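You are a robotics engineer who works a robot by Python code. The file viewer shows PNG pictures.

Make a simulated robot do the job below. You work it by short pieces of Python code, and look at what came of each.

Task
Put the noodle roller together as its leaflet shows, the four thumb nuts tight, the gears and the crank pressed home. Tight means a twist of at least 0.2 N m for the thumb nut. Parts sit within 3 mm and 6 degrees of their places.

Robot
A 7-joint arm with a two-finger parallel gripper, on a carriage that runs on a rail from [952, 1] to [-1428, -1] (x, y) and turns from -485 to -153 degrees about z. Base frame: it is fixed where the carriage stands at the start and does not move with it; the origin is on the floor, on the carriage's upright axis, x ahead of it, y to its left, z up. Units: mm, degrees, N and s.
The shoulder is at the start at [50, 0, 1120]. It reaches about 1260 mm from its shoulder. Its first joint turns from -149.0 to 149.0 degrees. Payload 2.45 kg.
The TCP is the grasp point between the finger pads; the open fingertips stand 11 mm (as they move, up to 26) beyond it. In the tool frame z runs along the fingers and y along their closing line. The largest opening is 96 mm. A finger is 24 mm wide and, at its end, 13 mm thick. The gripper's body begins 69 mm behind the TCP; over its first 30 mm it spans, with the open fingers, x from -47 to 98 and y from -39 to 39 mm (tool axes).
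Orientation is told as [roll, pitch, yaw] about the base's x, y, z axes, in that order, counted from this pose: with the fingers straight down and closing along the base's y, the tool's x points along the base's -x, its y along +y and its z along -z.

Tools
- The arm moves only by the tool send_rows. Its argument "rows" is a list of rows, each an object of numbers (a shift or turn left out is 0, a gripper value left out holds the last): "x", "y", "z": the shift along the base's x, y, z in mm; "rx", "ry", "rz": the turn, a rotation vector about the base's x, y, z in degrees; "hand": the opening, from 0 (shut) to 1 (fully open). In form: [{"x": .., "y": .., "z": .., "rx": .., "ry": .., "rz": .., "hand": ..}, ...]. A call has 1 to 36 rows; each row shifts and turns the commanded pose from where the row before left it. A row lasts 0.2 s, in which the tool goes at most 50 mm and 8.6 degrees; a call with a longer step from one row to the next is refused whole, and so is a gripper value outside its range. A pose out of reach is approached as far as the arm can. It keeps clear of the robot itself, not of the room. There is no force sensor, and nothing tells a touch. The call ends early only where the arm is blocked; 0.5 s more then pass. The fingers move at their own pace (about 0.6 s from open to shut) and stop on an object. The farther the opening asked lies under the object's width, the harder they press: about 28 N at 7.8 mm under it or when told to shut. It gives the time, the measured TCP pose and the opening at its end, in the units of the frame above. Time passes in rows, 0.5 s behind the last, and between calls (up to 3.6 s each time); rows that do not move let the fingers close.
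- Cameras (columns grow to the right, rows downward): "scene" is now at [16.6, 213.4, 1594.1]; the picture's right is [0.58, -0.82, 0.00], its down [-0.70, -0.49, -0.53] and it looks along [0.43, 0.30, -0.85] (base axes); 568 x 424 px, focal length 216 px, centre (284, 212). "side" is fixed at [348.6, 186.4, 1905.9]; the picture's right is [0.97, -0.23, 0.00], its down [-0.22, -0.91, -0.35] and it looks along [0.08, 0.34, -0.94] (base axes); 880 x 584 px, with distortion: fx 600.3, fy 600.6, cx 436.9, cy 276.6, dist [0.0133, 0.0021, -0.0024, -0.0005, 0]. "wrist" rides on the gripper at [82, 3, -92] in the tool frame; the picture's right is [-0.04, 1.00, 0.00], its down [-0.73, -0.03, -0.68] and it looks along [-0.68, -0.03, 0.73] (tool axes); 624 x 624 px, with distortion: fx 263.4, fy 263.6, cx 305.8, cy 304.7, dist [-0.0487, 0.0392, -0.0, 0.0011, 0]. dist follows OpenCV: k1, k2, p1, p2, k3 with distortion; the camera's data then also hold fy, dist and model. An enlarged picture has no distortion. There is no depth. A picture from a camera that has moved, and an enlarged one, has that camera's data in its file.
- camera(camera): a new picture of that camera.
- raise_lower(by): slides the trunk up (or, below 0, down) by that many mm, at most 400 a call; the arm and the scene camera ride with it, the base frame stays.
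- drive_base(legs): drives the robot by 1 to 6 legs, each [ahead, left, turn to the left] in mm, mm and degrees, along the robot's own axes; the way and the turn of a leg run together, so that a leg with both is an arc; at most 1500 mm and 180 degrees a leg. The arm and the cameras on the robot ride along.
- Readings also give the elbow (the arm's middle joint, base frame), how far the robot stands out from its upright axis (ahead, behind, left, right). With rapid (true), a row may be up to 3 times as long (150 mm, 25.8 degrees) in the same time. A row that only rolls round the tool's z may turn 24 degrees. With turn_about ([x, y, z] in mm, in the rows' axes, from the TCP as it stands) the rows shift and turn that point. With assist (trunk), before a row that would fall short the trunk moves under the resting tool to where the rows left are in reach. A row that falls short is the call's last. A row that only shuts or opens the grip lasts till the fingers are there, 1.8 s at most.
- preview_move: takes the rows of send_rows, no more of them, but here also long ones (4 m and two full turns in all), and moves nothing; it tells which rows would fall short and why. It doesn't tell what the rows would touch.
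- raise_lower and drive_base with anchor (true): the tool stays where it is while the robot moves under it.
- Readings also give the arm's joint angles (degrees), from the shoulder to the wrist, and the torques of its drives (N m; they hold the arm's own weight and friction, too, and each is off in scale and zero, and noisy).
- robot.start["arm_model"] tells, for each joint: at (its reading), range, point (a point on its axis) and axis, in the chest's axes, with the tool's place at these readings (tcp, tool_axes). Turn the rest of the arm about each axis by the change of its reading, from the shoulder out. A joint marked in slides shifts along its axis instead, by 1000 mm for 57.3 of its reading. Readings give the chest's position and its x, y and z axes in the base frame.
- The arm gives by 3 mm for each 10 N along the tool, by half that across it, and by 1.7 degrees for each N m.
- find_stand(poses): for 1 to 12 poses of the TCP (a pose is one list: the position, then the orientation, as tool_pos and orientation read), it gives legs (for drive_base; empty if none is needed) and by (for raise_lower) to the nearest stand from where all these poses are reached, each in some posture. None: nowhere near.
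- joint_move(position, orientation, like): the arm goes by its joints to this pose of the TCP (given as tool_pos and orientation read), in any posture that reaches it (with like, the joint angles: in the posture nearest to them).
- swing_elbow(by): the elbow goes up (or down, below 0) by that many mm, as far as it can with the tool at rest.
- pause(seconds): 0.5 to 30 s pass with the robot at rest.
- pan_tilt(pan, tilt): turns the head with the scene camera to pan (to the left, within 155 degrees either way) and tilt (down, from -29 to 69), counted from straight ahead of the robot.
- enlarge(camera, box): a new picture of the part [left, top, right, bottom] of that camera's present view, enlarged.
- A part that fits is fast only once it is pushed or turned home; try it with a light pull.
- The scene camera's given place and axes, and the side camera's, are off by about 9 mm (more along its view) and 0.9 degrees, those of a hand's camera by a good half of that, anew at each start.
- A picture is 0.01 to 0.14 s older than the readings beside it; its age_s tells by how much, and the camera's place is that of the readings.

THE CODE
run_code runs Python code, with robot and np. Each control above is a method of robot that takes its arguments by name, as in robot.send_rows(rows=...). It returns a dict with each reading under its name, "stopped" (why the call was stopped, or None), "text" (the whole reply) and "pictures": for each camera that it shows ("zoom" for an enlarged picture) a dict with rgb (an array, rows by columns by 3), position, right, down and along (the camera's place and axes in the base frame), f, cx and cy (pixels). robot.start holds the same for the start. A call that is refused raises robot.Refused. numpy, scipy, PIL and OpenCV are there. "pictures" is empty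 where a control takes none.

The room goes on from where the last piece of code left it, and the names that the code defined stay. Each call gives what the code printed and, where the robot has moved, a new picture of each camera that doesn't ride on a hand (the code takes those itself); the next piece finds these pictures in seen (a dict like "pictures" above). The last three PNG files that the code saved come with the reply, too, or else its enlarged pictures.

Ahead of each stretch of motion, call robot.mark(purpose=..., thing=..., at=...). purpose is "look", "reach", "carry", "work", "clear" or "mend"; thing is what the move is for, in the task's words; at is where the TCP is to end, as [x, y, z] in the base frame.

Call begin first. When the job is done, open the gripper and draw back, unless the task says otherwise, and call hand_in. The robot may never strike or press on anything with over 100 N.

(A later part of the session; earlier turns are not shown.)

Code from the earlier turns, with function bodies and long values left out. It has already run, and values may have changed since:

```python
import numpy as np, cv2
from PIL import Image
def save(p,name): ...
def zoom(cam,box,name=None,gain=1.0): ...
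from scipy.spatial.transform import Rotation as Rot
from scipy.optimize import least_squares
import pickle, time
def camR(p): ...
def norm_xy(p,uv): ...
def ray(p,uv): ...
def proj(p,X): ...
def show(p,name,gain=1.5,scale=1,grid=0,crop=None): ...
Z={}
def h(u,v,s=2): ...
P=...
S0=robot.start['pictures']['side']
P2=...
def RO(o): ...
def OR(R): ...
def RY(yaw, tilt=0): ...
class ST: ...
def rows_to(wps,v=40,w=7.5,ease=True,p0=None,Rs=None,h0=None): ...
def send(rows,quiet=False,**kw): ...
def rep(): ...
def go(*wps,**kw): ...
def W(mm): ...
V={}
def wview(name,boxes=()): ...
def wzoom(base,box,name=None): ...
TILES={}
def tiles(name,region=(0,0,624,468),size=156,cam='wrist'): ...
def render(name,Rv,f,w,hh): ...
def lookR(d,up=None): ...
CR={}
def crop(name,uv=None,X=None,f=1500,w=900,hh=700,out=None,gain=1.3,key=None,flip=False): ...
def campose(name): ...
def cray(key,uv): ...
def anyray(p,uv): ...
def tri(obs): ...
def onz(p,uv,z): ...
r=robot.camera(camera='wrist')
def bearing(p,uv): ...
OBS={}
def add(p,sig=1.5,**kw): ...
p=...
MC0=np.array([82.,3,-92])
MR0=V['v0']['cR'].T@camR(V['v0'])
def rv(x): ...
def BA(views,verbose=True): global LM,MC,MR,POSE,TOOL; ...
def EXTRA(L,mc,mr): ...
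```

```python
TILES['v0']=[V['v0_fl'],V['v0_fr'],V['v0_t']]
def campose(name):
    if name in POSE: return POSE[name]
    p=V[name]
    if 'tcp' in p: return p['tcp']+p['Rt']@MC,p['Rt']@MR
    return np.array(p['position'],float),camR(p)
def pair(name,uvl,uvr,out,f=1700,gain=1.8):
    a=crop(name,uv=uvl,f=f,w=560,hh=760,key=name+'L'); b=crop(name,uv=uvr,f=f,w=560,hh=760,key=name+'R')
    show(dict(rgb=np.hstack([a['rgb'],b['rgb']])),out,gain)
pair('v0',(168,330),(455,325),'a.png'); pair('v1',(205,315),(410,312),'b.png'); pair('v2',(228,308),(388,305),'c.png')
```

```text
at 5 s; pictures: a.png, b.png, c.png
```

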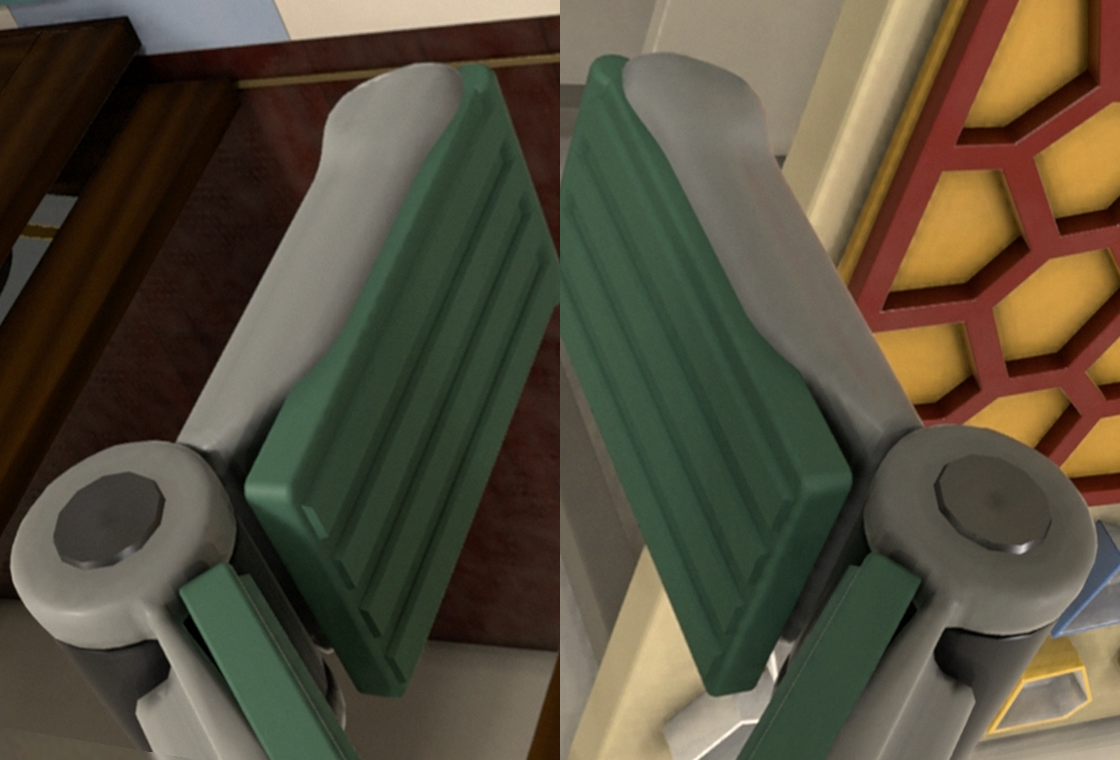

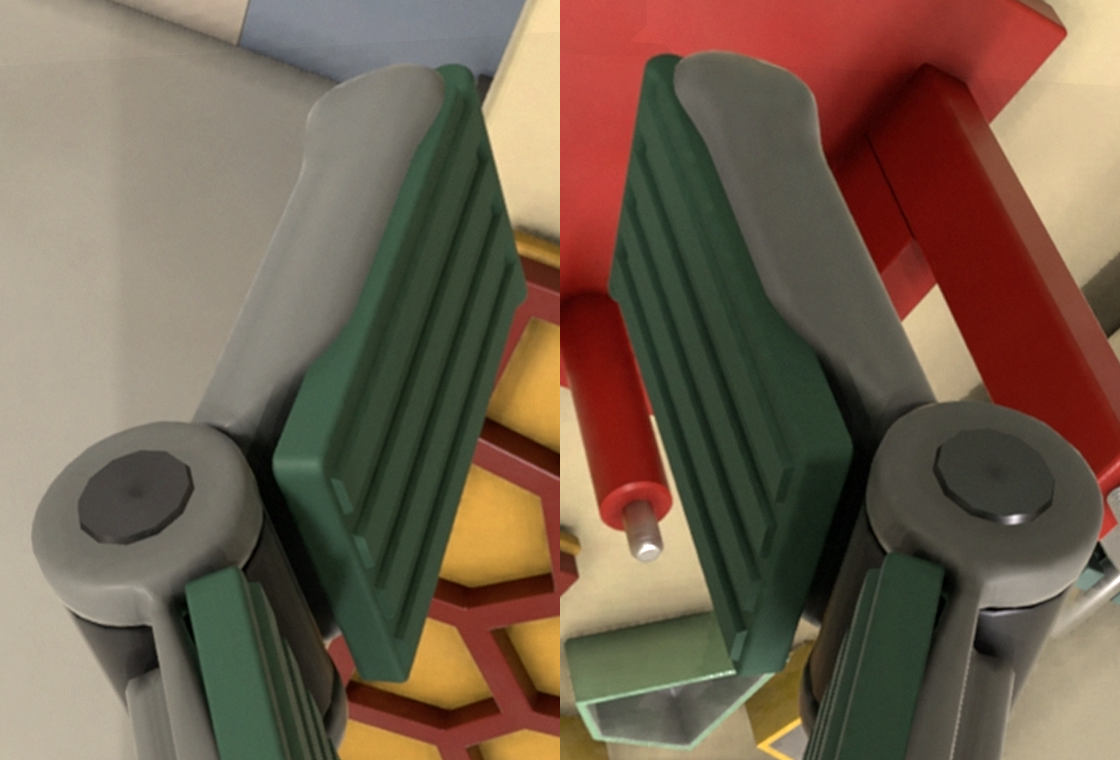

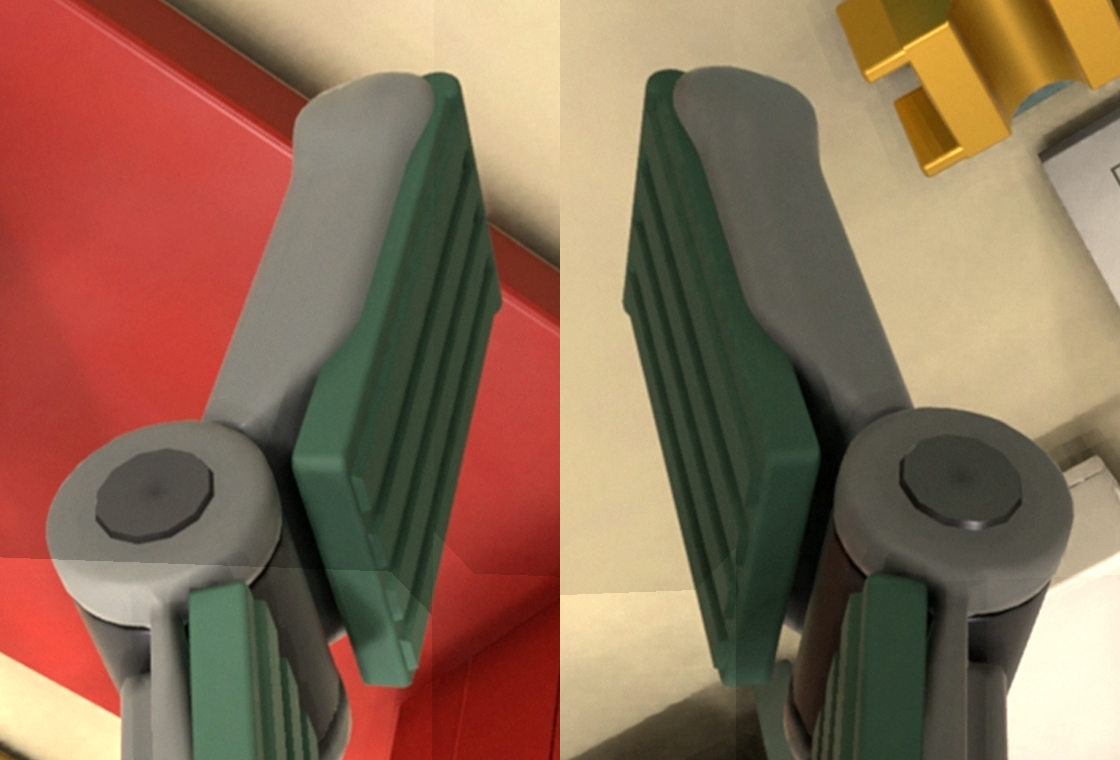

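```python
FO={'v0':dict(cap=[(109,520),(435,498)],rn=[(294,490),(243,478)],rf=[(404,693),(150,692)],tn=[(490,67),(36,58)]),
'v1':dict(cap=[(135,493),(434,472)],rn=[(324,462),(240,447)],rf=[(408,678),(178,672)],tn=[(470,68),(88,58)],tf=[(526,298),(49,297)]),
'v2':dict(cap=[(153,491),(401,477)],rn=[(345,463),(206,455)],rf=[(412,683),(163,682)],tn=[(456,76),(90,73)],tf=[(501,308),(63,308)])}
FB=[]
for n,D in FO.items():
    for k,(l,r_) in D.items():
        FB.append((n,k,-1,bearing(n+'L',l)[1])); FB.append((n,k,1,bearing(n+'R',r_)[1]))
def fres(x,mc,mr):
    hx,Lp,dl,cx_,cy_,cz=x[:6]; zt=dict(v0=x[6],v1=x[7],v2=x[8]); ww=dict(v0=x[9],v1=x[10],v2=x[11]); R_=[]
    for n,k,s,d in FB:
        w=ww[n]/2
        X=dict(cap=(cx_,s*(w+cy_),zt[n]-cz),rn=(hx,s*(w+dl),zt[n]-Lp),rf=(-hx,s*(w+dl),zt[n]-Lp),tn=(hx,s*(w+dl),zt[n]-0.5),tf=(-hx,s*(w+dl),zt[n]-0.5))[k]
        e=mr.T@(np.array(X)-mc); e/=np.linalg.norm(e); R_.append((e-d)*1700/(1.5 if k=='cap' else 4))
    R_.append([(ww['v0']-96)/0.3,(ww['v1']-70)/0.3,(ww['v2']-50)/0.3,(zt['v0']-11)/0.5,(dl-0.6)/0.5])
    return np.concatenate(R_)
def f1(x): return np.concatenate([fres(x[6:],MC0+x[:3],rv(x[3:6])@MR0),x[:3]/3.5,(x[3:6]-[0,-0.26,-0.1])/[0.15,0.18,0.25]])
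s=least_squares(f1,np.r_[np.zeros(6),11,40,0.5,14,12,45,11,20,24,96,70,50]); sd=np.sqrt(np.diag(np.linalg.inv(s.jac.T@s.jac)))
print(s.x.round(2),sd.round(2),s.cost); FX=s.x[6:].copy()
print(np.linalg.norm(s.fun[:3*len(FB)].reshape(-1,3),axis=1).round(1))
```

```text
[ 3.260e+00 -3.500e-01  1.280e+00 -4.000e-02  2.700e-01 -2.000e-02
  1.177e+01  4.310e+01  1.180e+00  1.272e+01  1.322e+01  4.695e+01
  1.097e+01  2.076e+01  2.462e+01  9.598e+01  6.970e+01  5.042e+01] [0.73 0.29 1.04 0.09 0.16 0.11 0.13 0.42 0.31 0.52 0.43 0.68 0.5  0.52
 0.53 0.26 0.2  0.24] 65.78797267843892
[1.8 0.2 0.5 1.  2.2 2.  2.  1.7 0.8 0.6 1.3 1.5 2.2 2.3 2.3 2.1 2.9 3.9
 1.5 0.2 2.3 2.  1.9 2.2 2.  2.2 2.9 3.3]
at 5 s; pictures: none, as the robot has not moved
```

```python
np.set_printoptions(suppress=True,linewidth=200)
_E0=EXTRA
def EXTRA(L,mc,mr):
    return _E0(L,mc,mr)+[(mc-MC0-[3.26,-0.35,1.28])/[0.7,0.3,1.0],(np.degrees(Rot.from_matrix(mr@MR0.T).as_rotvec())-[-0.04,0.27,-0.02])/[0.1,0.4,0.15]]
add(Z['s_base1'],sF1=(243,302),sF2=(327,279)); add('v2b',sF1=(969,631),sF2=(904,658))
add(Z['s_base2'],sN1=(430,366),sN2=(515,340)); add('v1a',sN1=(353,313),sN2=(313,378))
BA(['v1','v2'])
p=zoom('scene',[245,110,320,195]); show(p,'a.png',1.6,2)
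p=zoom('side',[430,170,560,300]); show(p,'b.png',1.8,1)
```

```text
mount [ 3.37 -0.36  1.52 -0.04 -0.17 -0.04] [0.68 0.3  0.96 0.08 0.16 0.13]
side [ 0.11  1.72  8.58  0.19  0.1  -0.2 ] scene [ 5.28 -0.79  6.43  0.17  0.09 -0.04]
v1 vs read [-0.18  0.33 -0.07  0.02  0.01  0.  ] vs cmd [-1.58  0.23 -0.27] [-0.08  0.18 -0.1 ]
v2 vs read [ 0.5   0.52  0.73 -0.03 -0.    0.06] vs cmd [-1.1   2.02  0.73] [-0.17 -0.02 -0.04]
 big a2 side 2.3
studFL [631.5 665.1 975.8] [1.3 1.5 1.5]
studFR [689.1 669.3 975.8] [1.5 1.6 1.5]
studNL [643.1 502.3 975.8] [1.2 1.  1.5]
studNR [700.9 506.3 975.8] [1.4 1.1 1.5]
pinF [730.4 632.4 901.1] [1.6 1.5 1.7]
pinN [736.8 549.  901.1] [1.6 1.2 1.7]
cFL [594.1 684.  816.9] [1.3 1.7 1.9]
cFR [752.1 695.4 816.9] [1.9 1.9 1.9]
cNL [608.9 477.5 816.9] [1.2 1.  1.9]
cNR [767.  489.  816.9] [1.8 1.2 1.9]
gearK [523.8 487.7 812.5] [1. 1. 2.]
ring1 [434.7 491.7 822. ] [1.  1.1 2.2]
peg1 [408.8 442.2 833.5] [1.1 1.2 3.3]
peg2 [304.8 487.1 834.7] [1.2 1.4 3.5]
gearB [246.3 559.3 819.9] [1.4 1.7 3.8]
nut1 [252.9 440.4 825.5] [1.4 1.4 3.9]
nut2 [149.7 505.7 825.5] [1.8 1.7 3.9]
nut3 [ 65.  495.9 825.6] [2.1 1.8 3.9]
nut4 [ 54.5 441.5 825.6] [2.2 1.7 3.9]
barh [100.3 572.  819.4] [2.1 2.3 5. ]
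cyl1 [215.5 495.6 814.8] [1.5 1.7 4.5]
puz [822.3 696.9 815.9] [2.5 2.4 3.2]
tNL1 [633.  494.3 951.8] [1.1 0.9 1.4]
tNL2 [631.9 508.2 951.8] [1.1 0.9 1.4]
tNL4 [656.7 495.6 951.8] [1.2 1.  1.4]
tNR1 [687.3 497.7 951.8] [1.4 1.  1.4]
tNR2 [686.7 512.5 951.8] [1.4 1.1 1.4]
tNR4 [711.1 499.7 951.8] [1.5 1.1 1.4]
tFL1 [621.3 656.8 951.8] [1.2 1.5 1.4]
tFL2 [620.1 671.4 951.8] [1.2 1.5 1.4]
a1 [503.5 535.3 818.2] [1.  1.1 1.9]
a2 [487.9 548.5 818.2] [1.  1.1 2. ]
a3 [514.  579.4 818.2] [1.  1.2 2. ]
a4 [529.7 566.4 818.2] [1.1 1.2 1.9]
leafc [455.5 692.1 811.6] [1.1 1.9 2.3]
b1 [477.7 637.7 829.2] [1.  1.7 2.4]
b2 [437.5 641.2 825.9] [1.  1.7 2.3]
b3 [438.3 661.1 826.6] [1.  1.8 2.3]
b4 [478.5 659.2 827.4] [1.  1.8 2.3]
trayF [515.3 861.6 813.7] [1.4 2.6 2.4]
sF1 [646.  658.9 859.8] [1.5 1.6 2. ]
sF2 [675.1 660.6 859.7] [1.6 1.6 2. ]
sN1 [658.6 496.4 856.6] [2.  1.6 4.3]
sN2 [685.8 496.9 860.7] [1.9 1.4 3.4]
at 5 s; pictures: a.png, b.png
```

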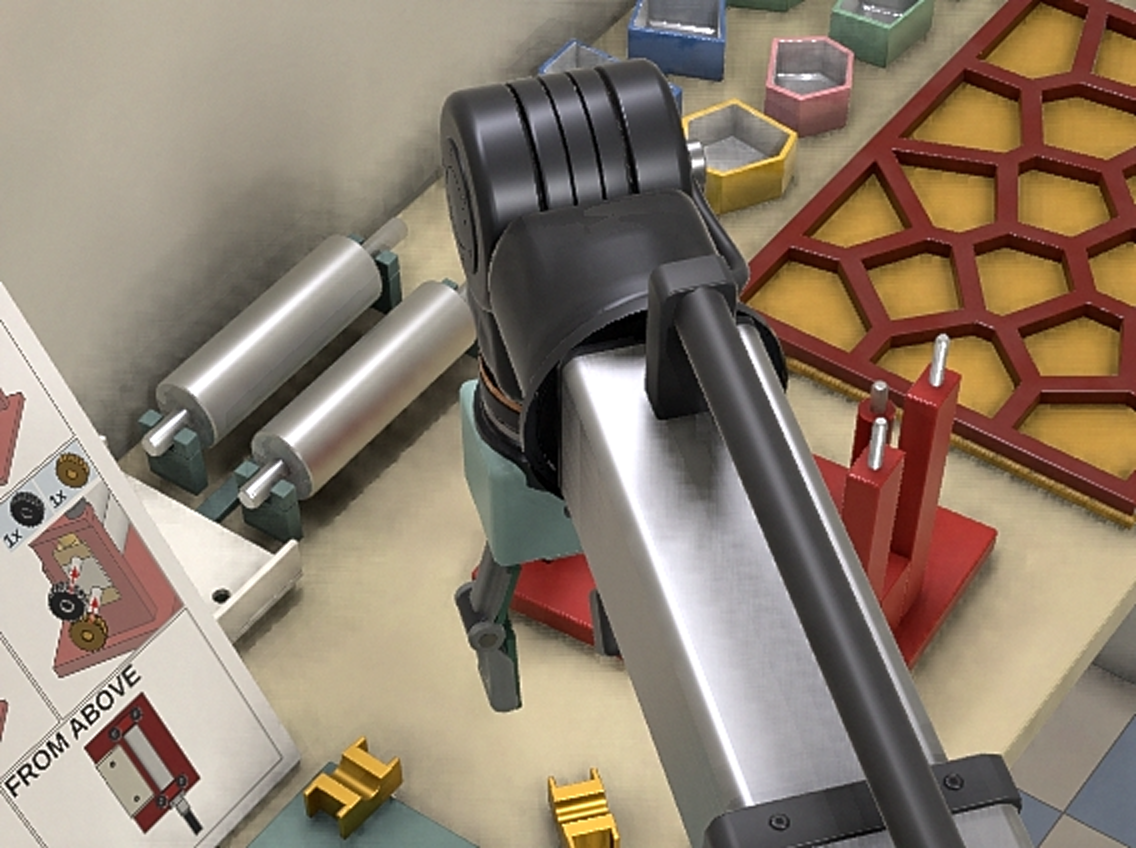

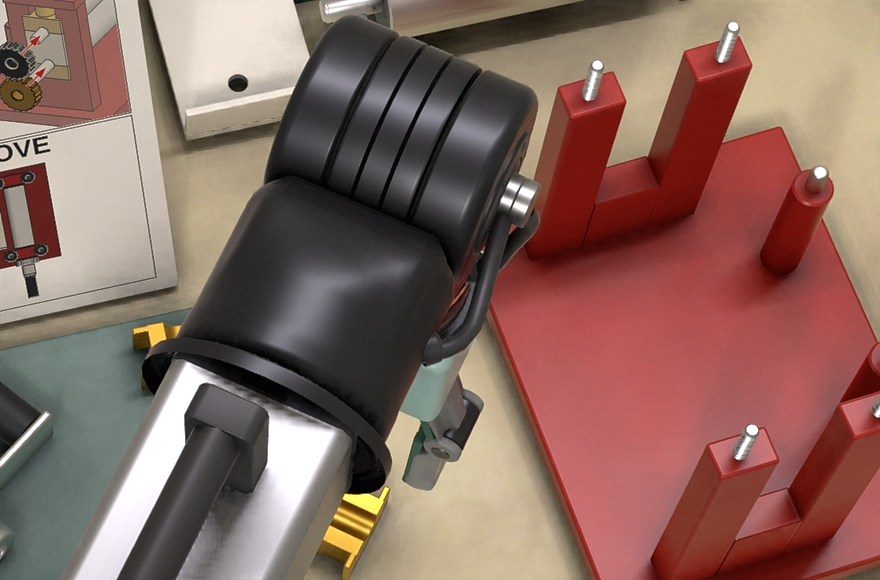

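```python
def cproj(p,X):
    """project with the calibrated pose into a zoom or crop"""
    if isinstance(p,str): p=CR[p]
    X=np.atleast_2d(np.array(X,float))
    if 'Rv' in p:
        o,Rc=campose(p['view']); Y=(X-o)@Rc@p['Rv']
    else:
        nm=p.get('pose') or ('side' if abs(p['position'][2]-1905.9)<1 else 'scene'); o,Rc=campose(nm); Y=(X-o)@Rc
    return np.stack([p['f']*Y[:,0]/Y[:,2]+p['cx'],p['f']*Y[:,1]/Y[:,2]+p['cy']],1)
def boxlines(lo,hi):
    L=[]
    import itertools
    for ax in range(3):
        o=[a for a in range(3) if a!=ax]
        for s1,s2 in itertools.product((0,1),(0,1)):
            a=np.zeros(3);a[o[0]]=(lo,hi)[s1][o[0]];a[o[1]]=(lo,hi)[s2][o[1]];b=a.copy();a[ax]=lo[ax];b[ax]=hi[ax];L.append(np.array([a,b]))
    return L
def overlay(p,sets,out,gain=1.6,scale=1):
    if isinstance(p,str): p=CR[p]
    im=np.clip(np.asarray(p['rgb']).astype(float)*gain,0,255).astype(np.uint8)
    if scale!=1: im=cv2.resize(im,None,fx=scale,fy=scale,interpolation=cv2.INTER_CUBIC)
    im=np.ascontiguousarray(im)
    for lines,col in sets:
        for l in lines:
            uv=(cproj(p,l)+0.5)*scale-0.5
            cv2.polylines(im,[np.round(uv*16).astype(np.int32)],False,col,1,cv2.LINE_AA,4)
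    if out: Image.fromarray(im).save(out)
    return im
def T(lines,t,R): return [l@R.T+t for l in lines]
pc=zoom('scene',[262,140,300,185])
t,R=TOOL['v2']
overlay(pc,[(T(boxlines((-47,-39,-99),(22,39,-69)),t,R),(255,255,0)),(T(boxlines((-12,25,-18),(12,38,24.6)),t,R),(0,255,255))],'a.png',scale=2)
t,R=V['v0']['tcp'],V['v0']['Rt']
overlay(Z['s_g'],[(T(boxlines((-47,-39,-99),(22,39,-69)),t,R),(255,255,0)),(T(boxlines((-12,48,-32),(12,61,11)),t,R),(0,255,255))],'b.png')
overlay(Z['c_g'],[(T(boxlines((-47,-39,-99),(22,39,-69)),t,R),(255,255,0)),(T(boxlines((-12,48,-32),(12,61,11)),t,R),(0,255,255))],'c.png',scale=2)
for uv,y in [((140,480),-39),((110,545),-39),((80,622),-39),((487,480),39),((517,545),39),((548,622),39)]:
    d=MR@bearing(V['v2'],uv)[1]; print((MC+d*(y-MC[1])/d[1]).round(1))
```

```text
[ 15.7 -39.  -74. ]
[ 16.5 -39.  -84.5]
[ 14.8 -39.  -92.7]
[ 17.9  39.  -75. ]
[ 17.7  39.  -84.6]
[ 15.4  39.  -92.2]
at 5 s; pictures: a.png, b.png, c.png
```

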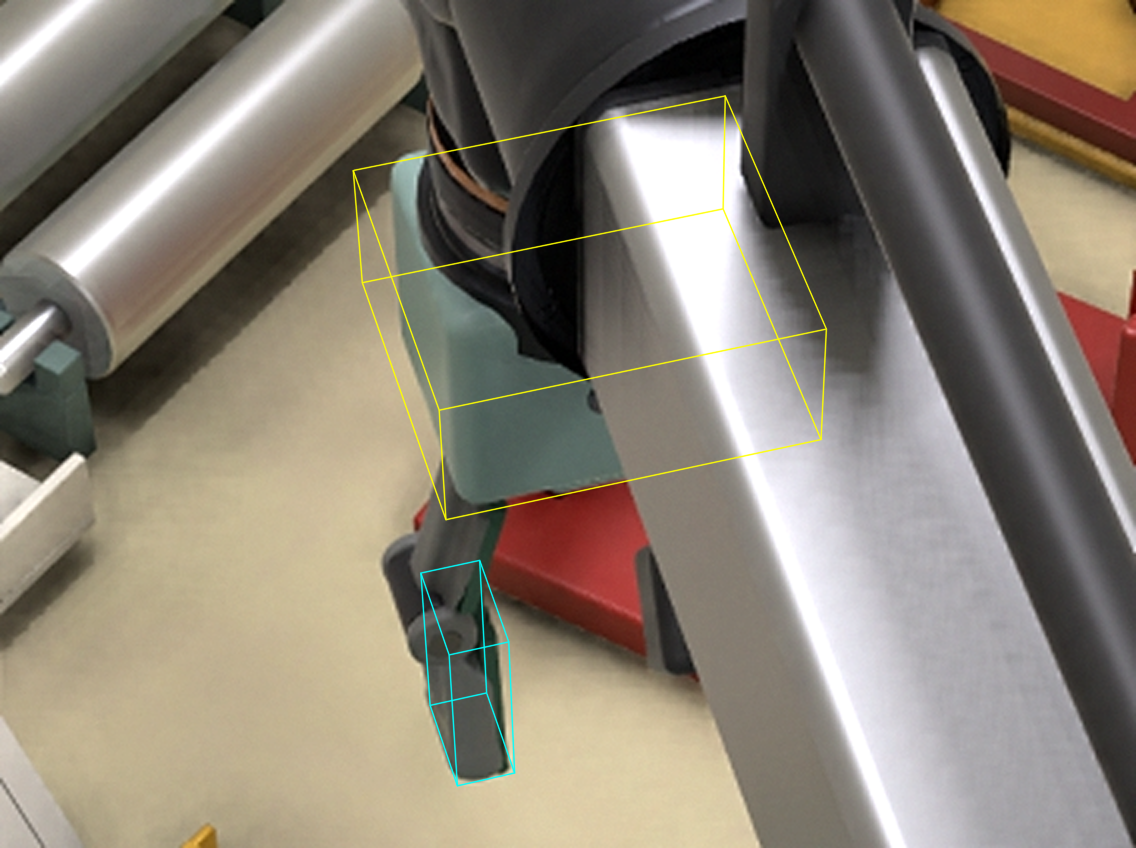

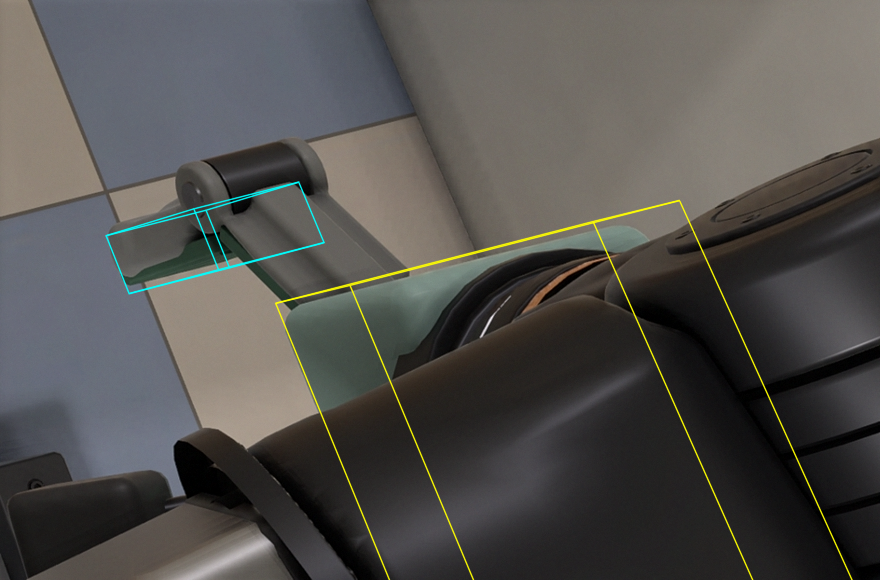

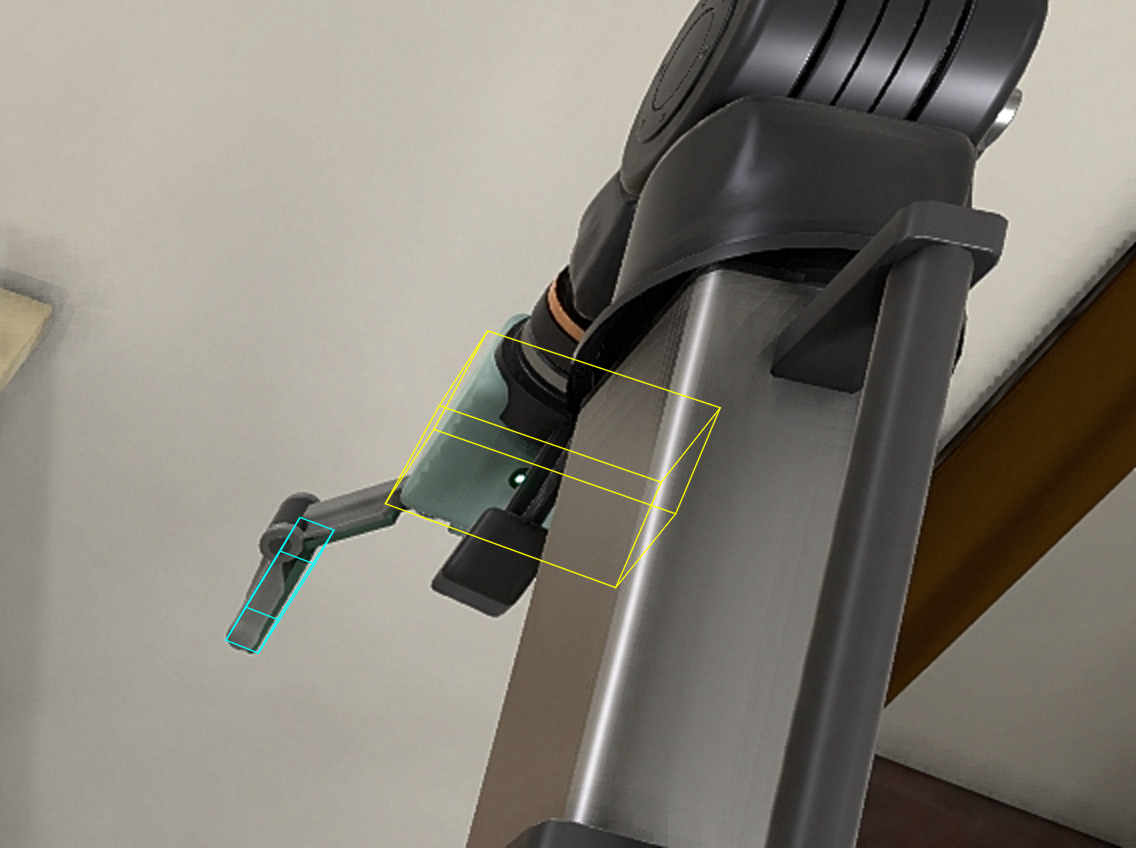

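```python
lib=r'''
def BOX(c,size,r=0.8,R=None,w=1.0): return dict(k='box',c=np.array(c,float),h=np.array(size,float)/2,r=r,R=np.eye(3) if R is None else R,w=w)
AX={'z':np.eye(3),'y':np.array([[1.,0,0],[0,0,1],[0,-1,0]]),'x':np.array([[0.,0,1],[0,1,0],[-1,0,0]])}
def CYL(c,rad,length,ax='z',r=0.4,w=1.0,ends=(1,1),side=1): return dict(k='cyl',c=np.array(c,float),h=np.array([rad,rad,length/2],float),r=r,R=AX[ax],w=w,ends=ends,side=side)
def CIRC(c,rad,ax='z',sgn=1,w=1.0): return dict(k='circ',c=np.array(c,float),h=np.array([rad,rad,0.]),r=0,R=AX[ax],w=w,sgn=sgn)
def LINE(a,b,w=1.0):
    return dict(k='line',c=np.array(a,float),h=np.array(b,float)-np.array(a,float),r=0,R=np.eye(3),w=w)
def XF(prims,t,R): return [dict(p,c=R@p['c']+t,R=R@p['R']) for p in prims]
NE=14; TT=(np.arange(NE)+0.5)/NE*2-1; PH=(np.arange(28)+0.5)/28*2*np.pi
def _edge(vb,vc,r):
    n=np.hypot(vb,vc)+1e-9; both=(vb>0)&(vc>0); none=(vb<=0)&(vc<=0)
    nb=np.where(both,0.7071,np.abs(vc)/n); nc=np.where(both,0.7071,np.abs(vb)/n)
    w=np.where(none,0,np.where(both,np.where(np.minimum(vb,vc)/n>0.12,0.5,0.25),1.0))
    return nb*r,nc*r,w
_EI=[(a,(a+1)%3,(a+2)%3,sb,sc) for a in range(3) for sb in(-1,1) for sc in(-1,1)]
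_A=np.repeat(np.array([np.eye(3)[e[0]] for e in _EI]),NE,0);_B=np.repeat(np.array([np.eye(3)[e[1]]*e[3] for e in _EI]),NE,0);_C=np.repeat(np.array([np.eye(3)[e[2]]*e[4] for e in _EI]),NE,0);_T=np.tile(TT,12)[:,None]
def ppoints(p,C):
    v=p['R'].T@(C-p['c']); h=p['h']; r=p['r']
    if p['k']=='box':
        q=(_B+_C)*(h-r)+_A*_T*np.maximum(h-r-0.8,0.1); d=v-q
        nb,nc,w=_edge((d*_B).sum(1),(d*_C).sum(1),r); X=q+_B*nb[:,None]+_C*nc[:,None]; Tn=_A
        w=w*np.minimum(1,np.sqrt((_A*h).sum(1)/10))
    elif p['k']=='cyl':
        rad=np.stack([np.cos(PH),np.sin(PH),0*PH],1); tg=np.stack([-np.sin(PH),np.cos(PH),0*PH],1); Xs=[];Ts=[];Ws=[]
        for s,e in zip((-1,1),p['ends']):
            q=rad*(h[0]-r)+[0,0,s*(h[2]-r)]; d=v-q
            nb,nc,w=_edge((d*rad).sum(1),s*d[:,2],r); Xs.append(q+rad*nb[:,None]+np.outer(nc,[0,0,s]));Ts.append(tg);Ws.append(w*e*min(1,np.sqrt(h[0]/8)))
        a0=np.arctan2(v[1],v[0]); D=np.hypot(v[0],v[1]); da=np.arccos(min(h[0]/D,1))
        for s in(-1,1):
            a=a0+s*da; Xs.append(np.stack([h[0]*np.cos(a)+0*TT,h[0]*np.sin(a)+0*TT,TT*max(h[2]-r-0.8,0.1)],1));Ts.append(np.tile([0,0,1.],(NE,1)));Ws.append(np.ones(NE)*p['side']*(D>h[0]*1.3))
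        X,Tn,w=np.vstack(Xs),np.vstack(Ts),np.concatenate(Ws)
    elif p['k']=='circ':
        X=np.stack([np.cos(PH),np.sin(PH),0*PH],1)*h[0]; Tn=np.stack([-np.sin(PH),np.cos(PH),0*PH],1); w=np.ones(len(PH))*(p['sgn']*v[2]>0.15*np.linalg.norm(v))
    else:
        X=np.outer((TT*0.92+1)/2,h); Tn=np.tile(h/np.linalg.norm(h),(NE,1)); w=np.ones(NE)
    return X@p['R'].T+p['c'],Tn@p['R'].T,w*p['w']
def allpoints(prims,C):
    L=[ppoints(p,C) for p in prims if p['w']>0]; return [np.concatenate([l[i] for l in L]) for i in range(3)]
def hidden(X,C,prims,shr=0.45):
    hid=np.zeros(len(X),bool); D=C-X; Ln=np.linalg.norm(D,axis=1); D=D/Ln[:,None]
    for p in prims:
        if p['k'] not in('box','cyl') or p.get('noocc'): continue
        o=(X-p['c'])@p['R']; d=D@p['R']; h=p['h']-(shr*max(1,p['r']) if p['w']>0 else -p.get('inf',0.8)); d=np.where(np.abs(d)<1e-9,1e-9,d)
        t1=(-h-o)/d;t2=(h-o)/d; lo=np.minimum(t1,t2);hi=np.maximum(t1,t2)
        if p['k']=='box': a,b=lo.max(1),hi.min(1)
        else:
            A=d[:,0]**2+d[:,1]**2;B=o[:,0]*d[:,0]+o[:,1]*d[:,1];Cc=o[:,0]**2+o[:,1]**2-h[0]**2;ds=B*B-A*Cc;sq=np.sqrt(np.maximum(ds,0))
            a=np.maximum((-B-sq)/A,lo[:,2]);b=np.where(ds>0,np.minimum((-B+sq)/A,hi[:,2]),-1e9)
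        hid|=(a<b)&(b>0)&(a<Ln)
    return hid
def tipz(w): return 26-49.0+np.sqrt(49.0**2-(w/2-12.7)**2)
def gripper(w):
    zt=tipz(w); L=[BOX((0,0,-100),(46,80,63),w=0)]
    for s in(-1,1):
        L.append(BOX((0,s*(w/2+7),zt-22),(24,13.5,44),w=0)); k=np.array([0,s*(w/2+13.2),zt-47]); L.append(CYL(k,9.5,27,'x',w=0))
        b=np.array([0,s*26,-70.]); d=k-b; a=np.arctan2(d[1],d[2]); L.append(BOX((k+b)/2+[0,-s*2,0],(25,22,np.linalg.norm(d)),R=Rot.from_rotvec([-a,0,0]).as_matrix(),w=0))
    return L
def fixtiles(name):
    b=V[name]; B=np.asarray(b['rgb']).astype('f4')
    for t in TILES.get(name,[]):
        if 'fx_' in t: continue
        H_,W_=t['rgb'].shape[:2]; n=12
        im=cv2.resize(np.asarray(t['rgb']).astype('f4'),(n*4,n*4),interpolation=cv2.INTER_AREA)
        u,v=np.meshgrid((np.arange(n*4)+0.5)*W_/(n*4)-0.5,(np.arange(n*4)+0.5)*H_/(n*4)-0.5)
        x=(u-t['cx'])/t['f'];y=(v-t['cy'])/t['f']; k=b.get('dist',[0,0]); r2=x*x+y*y; s=1+k[0]*r2+k[1]*r2*r2
        ref=cv2.remap(cv2.GaussianBlur(B,(0,0),1),(b['f']*x*s+b['cx']).astype('f4'),(b['f']*y*s+b['cy']).astype('f4'),cv2.INTER_LINEAR,borderMode=cv2.BORDER_REPLICATE)
        g=np.median((ref+5)/(im+5),axis=(0,1))
        t['rgb']=np.clip(np.asarray(t['rgb'])*g,0,255).astype(np.uint8); t['fx_']=1
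def sample(name,D):
    """colours along camera-frame directions D (...,3), and a validity mask"""
    sh=D.shape[:-1]; D=D.reshape(-1,3); z=np.maximum(D[:,2],1e-6); x=D[:,0]/z;y=D[:,1]/z; n=len(x)
    out=np.zeros((n,3),'f4'); best=np.zeros(n); which=-np.ones(n,int)
    from scipy.ndimage import map_coordinates
    Ts=TILES.get(name,[])
    for i,t in enumerate(Ts):
        mx=t['f']*x+t['cx'];my=t['f']*y+t['cy'];H_,W_=t['rgb'].shape[:2]
        mg=np.minimum(np.minimum(mx,W_-1-mx),np.minimum(my,H_-1-my)); sc=np.where(mg>2,round(t['f']/200)*1000+mg,0); m=sc>best; which[m]=i;best=np.maximum(best,sc)
    for i,t in enumerate(Ts):
        m=which==i
        if m.any():
            for c in range(3): out[m,c]=map_coordinates(t['rgb'][...,c],[t['f']*y[m]+t['cy'],t['f']*x[m]+t['cx']],order=1,output='f4')
    return out.reshape(sh+(3,)),(which>=0).reshape(sh)
def measure(name,cam,prims,occ,rng,thr=3.0,fs=1000.):
    C,Rc=cam; X,Tn,w=allpoints(prims,C); idx=np.nonzero(w>0)[0]
    idx=idx[~hidden(X[idx],C,prims+occ)]
    Y=(X[idx]-C)@Rc; dist=np.linalg.norm(Y,axis=1); d=Y/dist[:,None]; t=Tn[idx]@Rc; t-=d*(t*d).sum(1)[:,None]; tl=np.linalg.norm(t,axis=1); t/=tl[:,None]+1e-9; nr=np.cross(d,t)
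    rp=np.maximum(rng/dist*fs,2.5); K=int(min(np.ceil(rp.max() if len(rp) else 3),45))+3; s=np.arange(-K,K+0.1,0.5); ta=np.array([-1.5,0,1.5])
    Dd=d[:,None,None,:]+nr[:,None,None,:]*s[None,:,None,None]/fs+t[:,None,None,:]*ta[None,None,:,None]/fs
    col,ok=sample(name,Dd); col=np.sqrt(col.mean(2)+8)*16; ok=ok.all(2)
    from scipy.ndimage import gaussian_filter1d,minimum_filter1d
    g=np.linalg.norm(gaussian_filter1d(col,1.6,axis=1,order=1),axis=2)*2*minimum_filter1d(ok.astype('f4'),11,axis=1)
    pk=(g>=np.roll(g,1,1))&(g>np.roll(g,-1,1))&(np.abs(s)[None]<=rp[:,None])
    sc=np.where(pk,g*np.exp(-0.5*(s[None]/rp[:,None]/0.8)**2),0); j=np.clip(sc.argmax(1),1,len(s)-2); ii=np.arange(len(j))
    g0,gm,gp=g[ii,j],g[ii,j-1],g[ii,j+1]; off=s[j]+0.5*np.clip(0.5*(gm-gp)/(gm-2*g0+gp-1e-9),-1,1)
    good=(sc[ii,j]>0)&(g0>thr)&(tl>0.2)&ok[:,len(s)//2]
    dm=d+nr*off[:,None]/fs; dm/=np.linalg.norm(dm,axis=1)[:,None]; nr-=dm*(nr*dm).sum(1)[:,None]
    wt=w[idx]*np.minimum(1,np.sqrt(g0/12))
    return dict(idx=idx[good],n=nr[good],w=wt[good],d=dm[good],dist=dist[good],nvis=int(ok[:,len(s)//2].sum()))
def eres(m,cam,prims):
    C,Rc=cam; X=allpoints(prims,C)[0][m['idx']]; Y=(X-C)@Rc; Y/=np.linalg.norm(Y,axis=1)[:,None]
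    return (Y*m['n']).sum(1)*m['dist']
def efit(x0,scene_fn,prior_fn,rngs=(2.5,1.2,0.7,0.5),verbose=True,thr=3.0):
    """scene_fn(x) -> list of (view, cam, prims, occluders)"""
    x=np.array(x0,float)
    for rng in rngs:
        Sx=scene_fn(x); Ms=[measure(n,cam,pr,oc,rng,thr) for n,cam,pr,oc in Sx]
        def f(x):
            out=[]
            for m,(n,cam,pr,oc) in zip(Ms,scene_fn(x)):
                sg=np.hypot(0.15,m['dist']/2500.) if n not in('side','scene') else (0.3 if n=='side' else 0.7)
                out.append(eres(m,cam,pr)/sg)
            return np.concatenate(out),np.concatenate([np.atleast_1d(a) for a in prior_fn(x)]+[np.zeros(0)])
        W0=np.concatenate([m['w'] for m in Ms])*0.45
        for it in range(2):
            e,pr=f(x); J=np.zeros((len(e)+len(pr),len(x)))
            for i in range(len(x)):
                xx=x.copy();xx[i]+=0.01; e2,p2=f(xx); J[:,i]=(np.r_[e2,p2]-np.r_[e,pr])/0.01
            dx=np.zeros(len(x)); r0=np.r_[e,pr]
            for k in range(12):
                rr=(r0+J@dx)[:len(e)]; c=max(1.2,rng*1.5*(1-k/10)); ww=np.r_[W0/np.sqrt(1+(rr/c)**2)**1.5,np.ones(len(pr))]
                H=(J*ww[:,None]).T@(J*ww[:,None])+1e-6*np.eye(len(x)); dx=-np.linalg.solve(H,(J*ww[:,None]).T@(r0*ww))
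            x=x+dx
            if np.abs(dx).max()<0.3: break
    sd=np.sqrt(np.diag(np.linalg.inv(H)))
    if verbose:
        for m,(n,cam,pr,oc) in zip(Ms,scene_fn(x)):
            e=eres(m,cam,pr); print('  ',n,'pts',len(e),'/',m['nvis'],'med|e| %.2f'%(np.median(np.abs(e)) if len(e) else -1))
    return x,sd
def vis(name,cam,prims,occ,X,f=1200,w=900,hh=700,out='a.png',gain=1.3,flip=False,col=(0,255,255)):
    fixtiles(name); C,Rc=cam; Rv=lookR(Rc.T@(np.array(X,float)-C),np.array([0,-1.,0]) if flip else None); im,cx,cy=render(name,Rv,f,w,hh)
    CR[out or 'tmp']=dict(rgb=im,f=f,cx=cx,cy=cy,Rv=Rv,view=name)
    im=np.ascontiguousarray(np.clip(im*float(gain),0,255).astype(np.uint8))
    if prims:
        Xs,Tn,wt=allpoints(prims,C); m=wt>0; Xs=Xs[m]; Xs=Xs[~hidden(Xs,C,prims+occ)]; Y=(Xs-C)@Rc@Rv; Y=Y[Y[:,2]>1]
        for u,v in zip(f*Y[:,0]/Y[:,2]+cx,f*Y[:,1]/Y[:,2]+cy):
            if 0<=u<w and 0<=v<hh: cv2.circle(im,(int(round(u*16)),int(round(v*16))),14,col,-1,cv2.LINE_AA,4)
    if out: Image.fromarray(im).save(out)
    return im
def Rz(a): return Rot.from_euler('z',a,degrees=True).as_matrix()
'''
exec(lib)
TILES['side']=[Z[k] for k in Z if k.startswith('s_') and k!='s_g']; TILES['scene']=[Z[k] for k in Z if k.startswith('c_') and k!='c_g']
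for n in ['v1','v2','side','scene']: fixtiles(n)
FD=dict(px=160,py=208,pcx=16,pz=816.9,pt=14,uy=81.7,slot=30,pw=25,pth=16,top=951.8,floor=859.5,sx=29,stud=975.8,sr=3,qx=67.5,qy=41.8,qr=8,qz=889,pin=901.1,pr=3.5)
def frame_local(d):
    L=[BOX((d['pcx'],0,d['pz']-d['pt']/2),(d['px'],d['py'],d['pt']),r=1.5)]
    for s in(-1,1):
        for a in(-1,1):
            L.append(BOX((a*(d['slot']+d['pw'])/2,s*d['uy'],(d['top']+d['pz']-5)/2),(d['pw'],d['pth'],d['top']-d['pz']+5),r=1.0))
            L.append(CYL((a*d['sx'],s*d['uy'],(d['stud']+d['top']-3)/2),d['sr'],d['stud']-d['top']+3,r=1.0))
        L.append(BOX((0,s*d['uy'],(d['floor']+d['pz']-5)/2),(d['slot']+6,d['pth'],d['floor']-d['pz']+5),r=0.5))
        L.append(CYL((d['qx'],s*d['qy'],(d['qz']+d['pz']-5)/2),d['qr'],d['qz']-d['pz']+5,r=0.6))
        L.append(CYL((d['qx'],s*d['qy'],(d['pin']+d['qz']-3)/2),d['pr'],d['pin']-d['qz']+3,r=1.2))
    return L
c=np.mean([LM[k] for k in('studFL','studFR','studNL','studNR')],0); FP=np.array([c[0],c[1],4.12])
Rf=Rz(FP[2])
for k in ['cFL','cFR','cNL','cNR','pinF','pinN','tNL1','tNL2','tNL4','tNR1','tNR2','tNR4','sF1','sF2']: print(k,(Rf.T@(LM[k]-[c[0],c[1],0])).round(1))
FD['pcx']=14.4
def frame(d=None,fp=None):
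    fp=FP if fp is None else fp
    return XF(frame_local(FD if d is None else d),np.array([fp[0],fp[1],0]),Rz(fp[2]))
def gocc(n,tool=None):
    t,R=tool or TOOL.get(n,(V[n]['tcp'],V[n]['Rt'])); return XF(gripper(V[n]['w']),t,R)
vis('v1',POSE['v1'],frame(),gocc('v1'),(670,580,880),f=1100,w=1000,hh=800,out='a.png');
vis('side',POSE['side'],frame(),[],(680,580,880),f=3300,w=900,hh=900,out='b.png',gain=1.6);
```

```text
cFL [-64.8 103.1 816.9]
cFR [ 93.6 103.2 816.9]
cNL [ -64.9 -103.9  816.9]
cNR [  93.6 -103.8  816.9]
pinF [ 67.4  41.9 901.1]
pinN [ 67.8 -41.8 901.1]
tNL1 [-39.6 -88.8 951.8]
tNL2 [-39.7 -74.9 951.8]
tNL4 [-15.9 -89.3 951.8]
tNR1 [ 14.8 -89.3 951.8]
tNR2 [ 15.3 -74.6 951.8]
tNR4 [ 38.7 -89.1 951.8]
sF1 [-14.8  74.4 859.8]
sF2 [ 14.3  74.  859.7]
at 5 s; pictures: a.png, b.png
```

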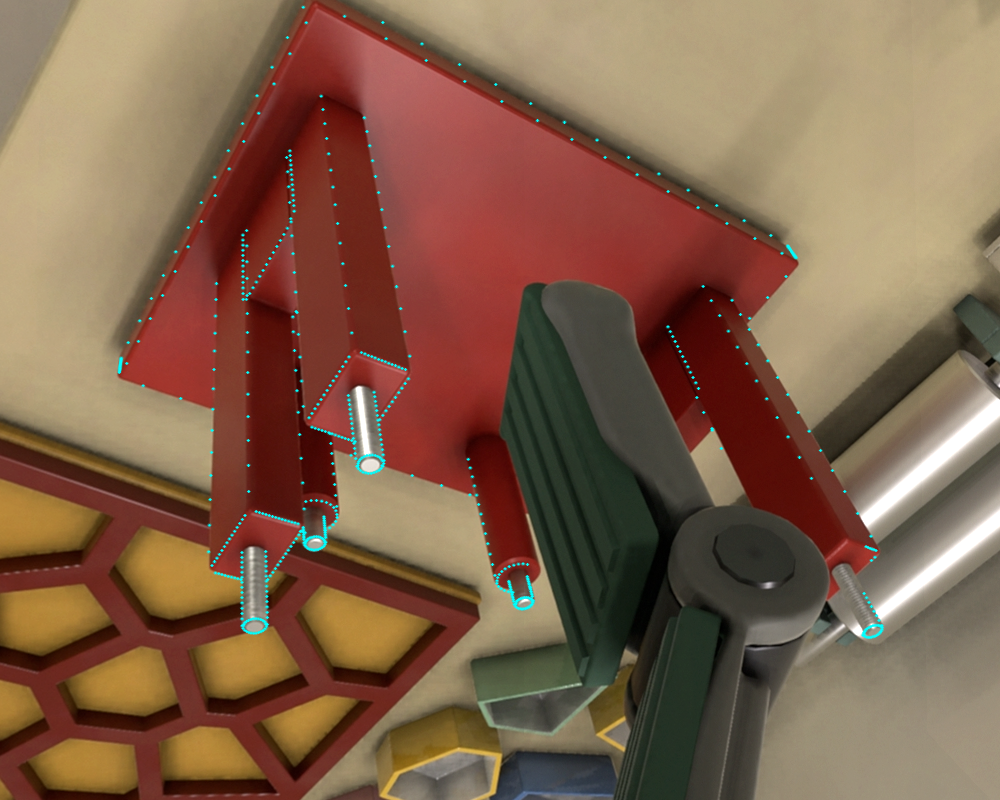

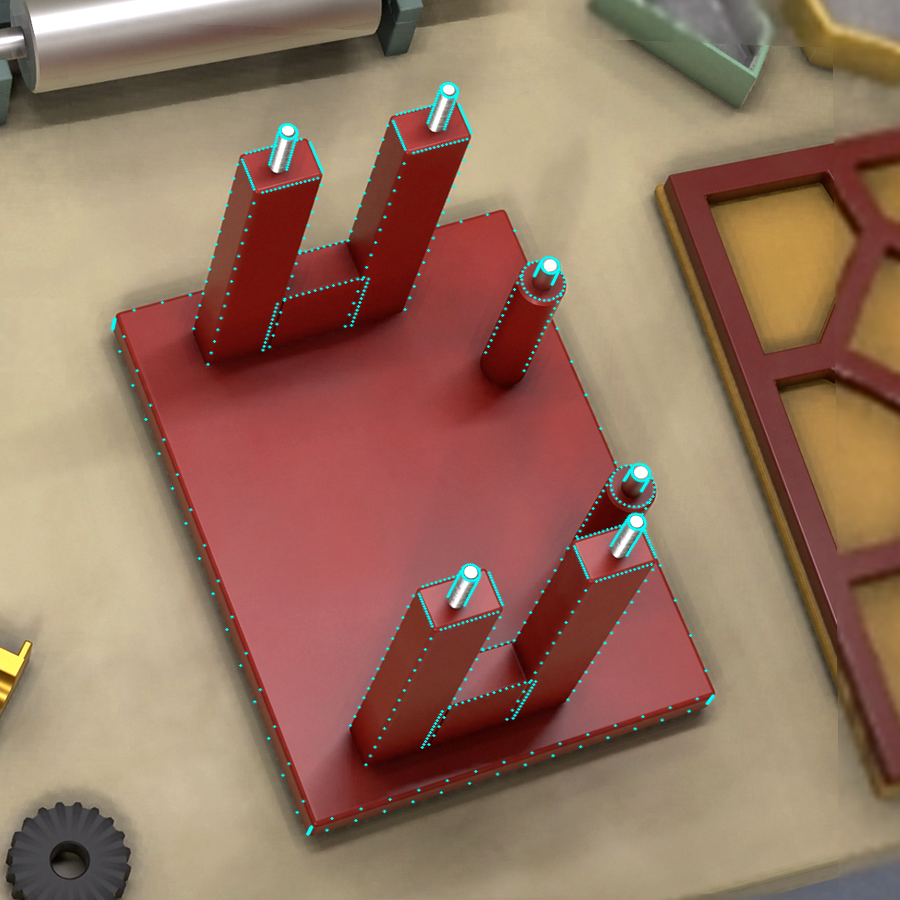

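```python
_pp0=ppoints
def ppoints(p,C):
    X,Tn,w=_pp0(p,C)
    for ax,sg in p.get('skip',()):
        w=w*~(((_B[:,ax]*sg)>0)|((_C[:,ax]*sg)>0))
    return X,Tn,w
def frame_local(d):
    L=[BOX((d['pcx'],0,d['pz']-d['pt']/2),(d['px'],d['py'],d['pt']),r=1.5,w=0.7)]
    for s in(-1,1):
        for a in(-1,1):
            L.append(BOX((a*(d['slot']+d['pw'])/2,s*d['uy'],(d['top']+d['pz']-5)/2),(d['pw'],d['pth'],d['top']-d['pz']+5),r=0.9))
            L.append(CYL((a*d['sx'],s*d['uy'],(d['stud']+d['top']-3)/2),d['sr'],d['stud']-d['top']+3,r=1.0,ends=(0,0.5)))
        L.append(dict(BOX((0,s*d['uy'],(d['floor']+d['pz']-5)/2),(d['slot']+1,d['pth'],d['floor']-d['pz']+5),r=0.5),skip=[(0,1),(0,-1)]))
        L.append(CYL((d['qx'],s*d['qy'],(d['qz']+d['pz']-5)/2),d['qr'],d['qz']-d['pz']+5,r=0.6))
        L.append(CYL((d['qx'],s*d['qy'],(d['pin']+d['qz']-3)/2),d['pr'],d['pin']-d['qz']+3,r=1.2,ends=(0,0.5)))
    return L
BD=dict(L=41.4,T=23.4,ft=3.0,bl=28,H=15,gr=6.3)
def block_local(d,top=True,bot=False,peg=None):
    # origin: centre of the bottom face
    H=d['H'];L=[]
    for a in(-1,1):
        for s in(-1,1):
            L.append(dict(BOX((a*(d['L']+d['bl'])/4,s*(d['T']-d['ft'])/2,H/2),((d['L']-d['bl'])/2,d['ft'],H),r=0.5,w=1.5),skip=[(0,-a)]))
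            L.append(LINE((a*d['gr'],s*(d['T']/2-0.15),H-0.15),(a*d['bl']/2,s*(d['T']/2-0.15),H-0.15)))
            L.append(LINE((a*d['gr'],s*(d['T']/2-0.15),0.15),(a*d['bl']/2,s*(d['T']/2-0.15),0.15),w=0.5))
        yi=d['T']/2-d['ft']
        L.append(LINE((a*(d['bl']/2-0.15),-yi,H-0.15),(a*(d['bl']/2-0.15),yi,H-0.15)))
        L.append(LINE((a*(d['bl']/2-0.15),-yi,0.15),(a*(d['bl']/2-0.15),yi,0.15),w=0.7))
        if top: L.append(LINE((a*d['gr'],-d['T']/2,H),(a*d['gr'],d['T']/2,H)))
    L.append(dict(BOX((0,0,H/2),(d['bl'],d['T'],H),w=0),inf=-0.4))
    if peg: L.append(CYL((0,0,H+peg[1]/2-1),peg[0],peg[1]+2,r=1.0,ends=(0,0.5)))
    return L
def dcam(cam,x): return (cam[0]+x[:3],rv(x[3:6])@cam[1])
def place(L,x): # x,y,z,yaw[,roll,pitch]
    R=Rz(x[3])
    if len(x)>4: R=R@Rot.from_euler('xy',x[4:6],degrees=True).as_matrix()
    return XF(L,np.array(x[:3]),R)
fk=list(FD); bk=list(BD); FD['pt']=12.5
c=np.mean([LM[k] for k in('a1','a2','a3','a4')],0)
vs=['v1','v2','side','scene']
x0=np.r_[FP,[FD[k] for k in fk],c[0],c[1],803.5,49.8,[BD[k] for k in bk],np.zeros(24)]
nf=3+len(fk); nb=nf+4+len(bk)
def sc(x):
    pr=frame(dict(zip(fk,x[3:nf])),x[:3])+place(block_local(dict(zip(bk,x[nf+4:nb]))),x[nf:nf+4])
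    return [(n,dcam(POSE[n],x[nb+6*i:nb+6*i+6]),pr,gocc(n) if n[0]=='v' else []) for i,n in enumerate(vs)]
def pri(x):
    d=dict(zip(fk,x[3:nf]))
    return [(x[:nb]-x0[:nb])/2,(d['pz']-d['pt']-x[nf+2])/0.2,x[nb:]/np.r_[[.3]*3,[.06]*3,[.3]*3,[.06]*3,[1]*3,[.06]*3,[1]*3,[.06]*3]]
t0=time.time(); x,sd=efit(x0,sc,pri,rngs=(1.8,1.0,0.6)); print(time.time()-t0)
print(x[:3].round(2),{k:(round(a,2),round(b,2)) for k,a,b in zip(fk,x[3:nf],sd[3:nf])})
print(x[nf:nf+4].round(2),{k:(round(a,2),round(b,2)) for k,a,b in zip(bk,x[nf+4:nb],sd[nf+4:nb])}); print(x[nb:].reshape(-1,6).round(2))
S_=sc(x); vis(*S_[1],x[nf:nf+3]+[0,0,8],f=3000,w=700,hh=700,out='a.png'); vis(*S_[0],x[nf:nf+3]+[0,0,8],f=4000,w=600,hh=600,out='b.png');
```

```text
v1 pts 1087 / 1122 med|e| 0.16
   v2 pts 859 / 900 med|e| 0.08
   side pts 1419 / 1424 med|e| 0.43
   scene pts 1377 / 1386 med|e| 0.32
12.182369947433472
[665.85 585.51   4.11] {'px': (np.float64(159.38), np.float64(0.34)), 'py': (np.float64(208.74), np.float64(0.3)), 'pcx': (np.float64(14.95), np.float64(0.18)), 'pz': (np.float64(817.67), np.float64(0.48)), 'pt': (np.float64(17.63), np.float64(0.48)), 'uy': (np.float64(81.85), np.float64(0.09)), 'slot': (np.float64(30.41), np.float64(0.19)), 'pw': (np.float64(24.44), np.float64(0.13)), 'pth': (np.float64(15.41), np.float64(0.09)), 'top': (np.float64(952.38), np.float64(0.29)), 'floor': (np.float64(860.3), np.float64(0.43)), 'sx': (np.float64(28.9), np.float64(0.12)), 'stud': (np.float64(975.74), np.float64(0.52)), 'sr': (np.float64(2.94), np.float64(0.05)), 'qx': (np.float64(67.73), np.float64(0.14)), 'qy': (np.float64(41.89), np.float64(0.07)), 'qr': (np.float64(8.77), np.float64(0.06)), 'qz': (np.float64(887.51), np.float64(0.4)), 'pin': (np.float64(901.7), np.float64(0.52)), 'pr': (np.float64(3.96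), np.float64(0.06))}
[508.9  557.64 800.01  49.76] {'L': (np.float64(41.39), np.float64(0.13)), 'T': (np.float64(23.37), np.float64(0.06)), 'ft': (np.float64(2.89), np.float64(0.06)), 'bl': (np.float64(28.5), np.float64(0.12)), 'H': (np.float64(17.7), np.float64(0.23)), 'gr': (np.float64(6.67), np.float64(0.06))}
[[-0.06 -0.03  0.17  0.01 -0.02 -0.04]
 [ 0.03  0.06 -0.09  0.03  0.01  0.02]
 [ 0.03  0.08 -0.47  0.01 -0.01 -0.02]
 [ 0.32 -0.37  0.09 -0.01 -0.    0.02]]
at 5 s; pictures: a.png, b.png
```

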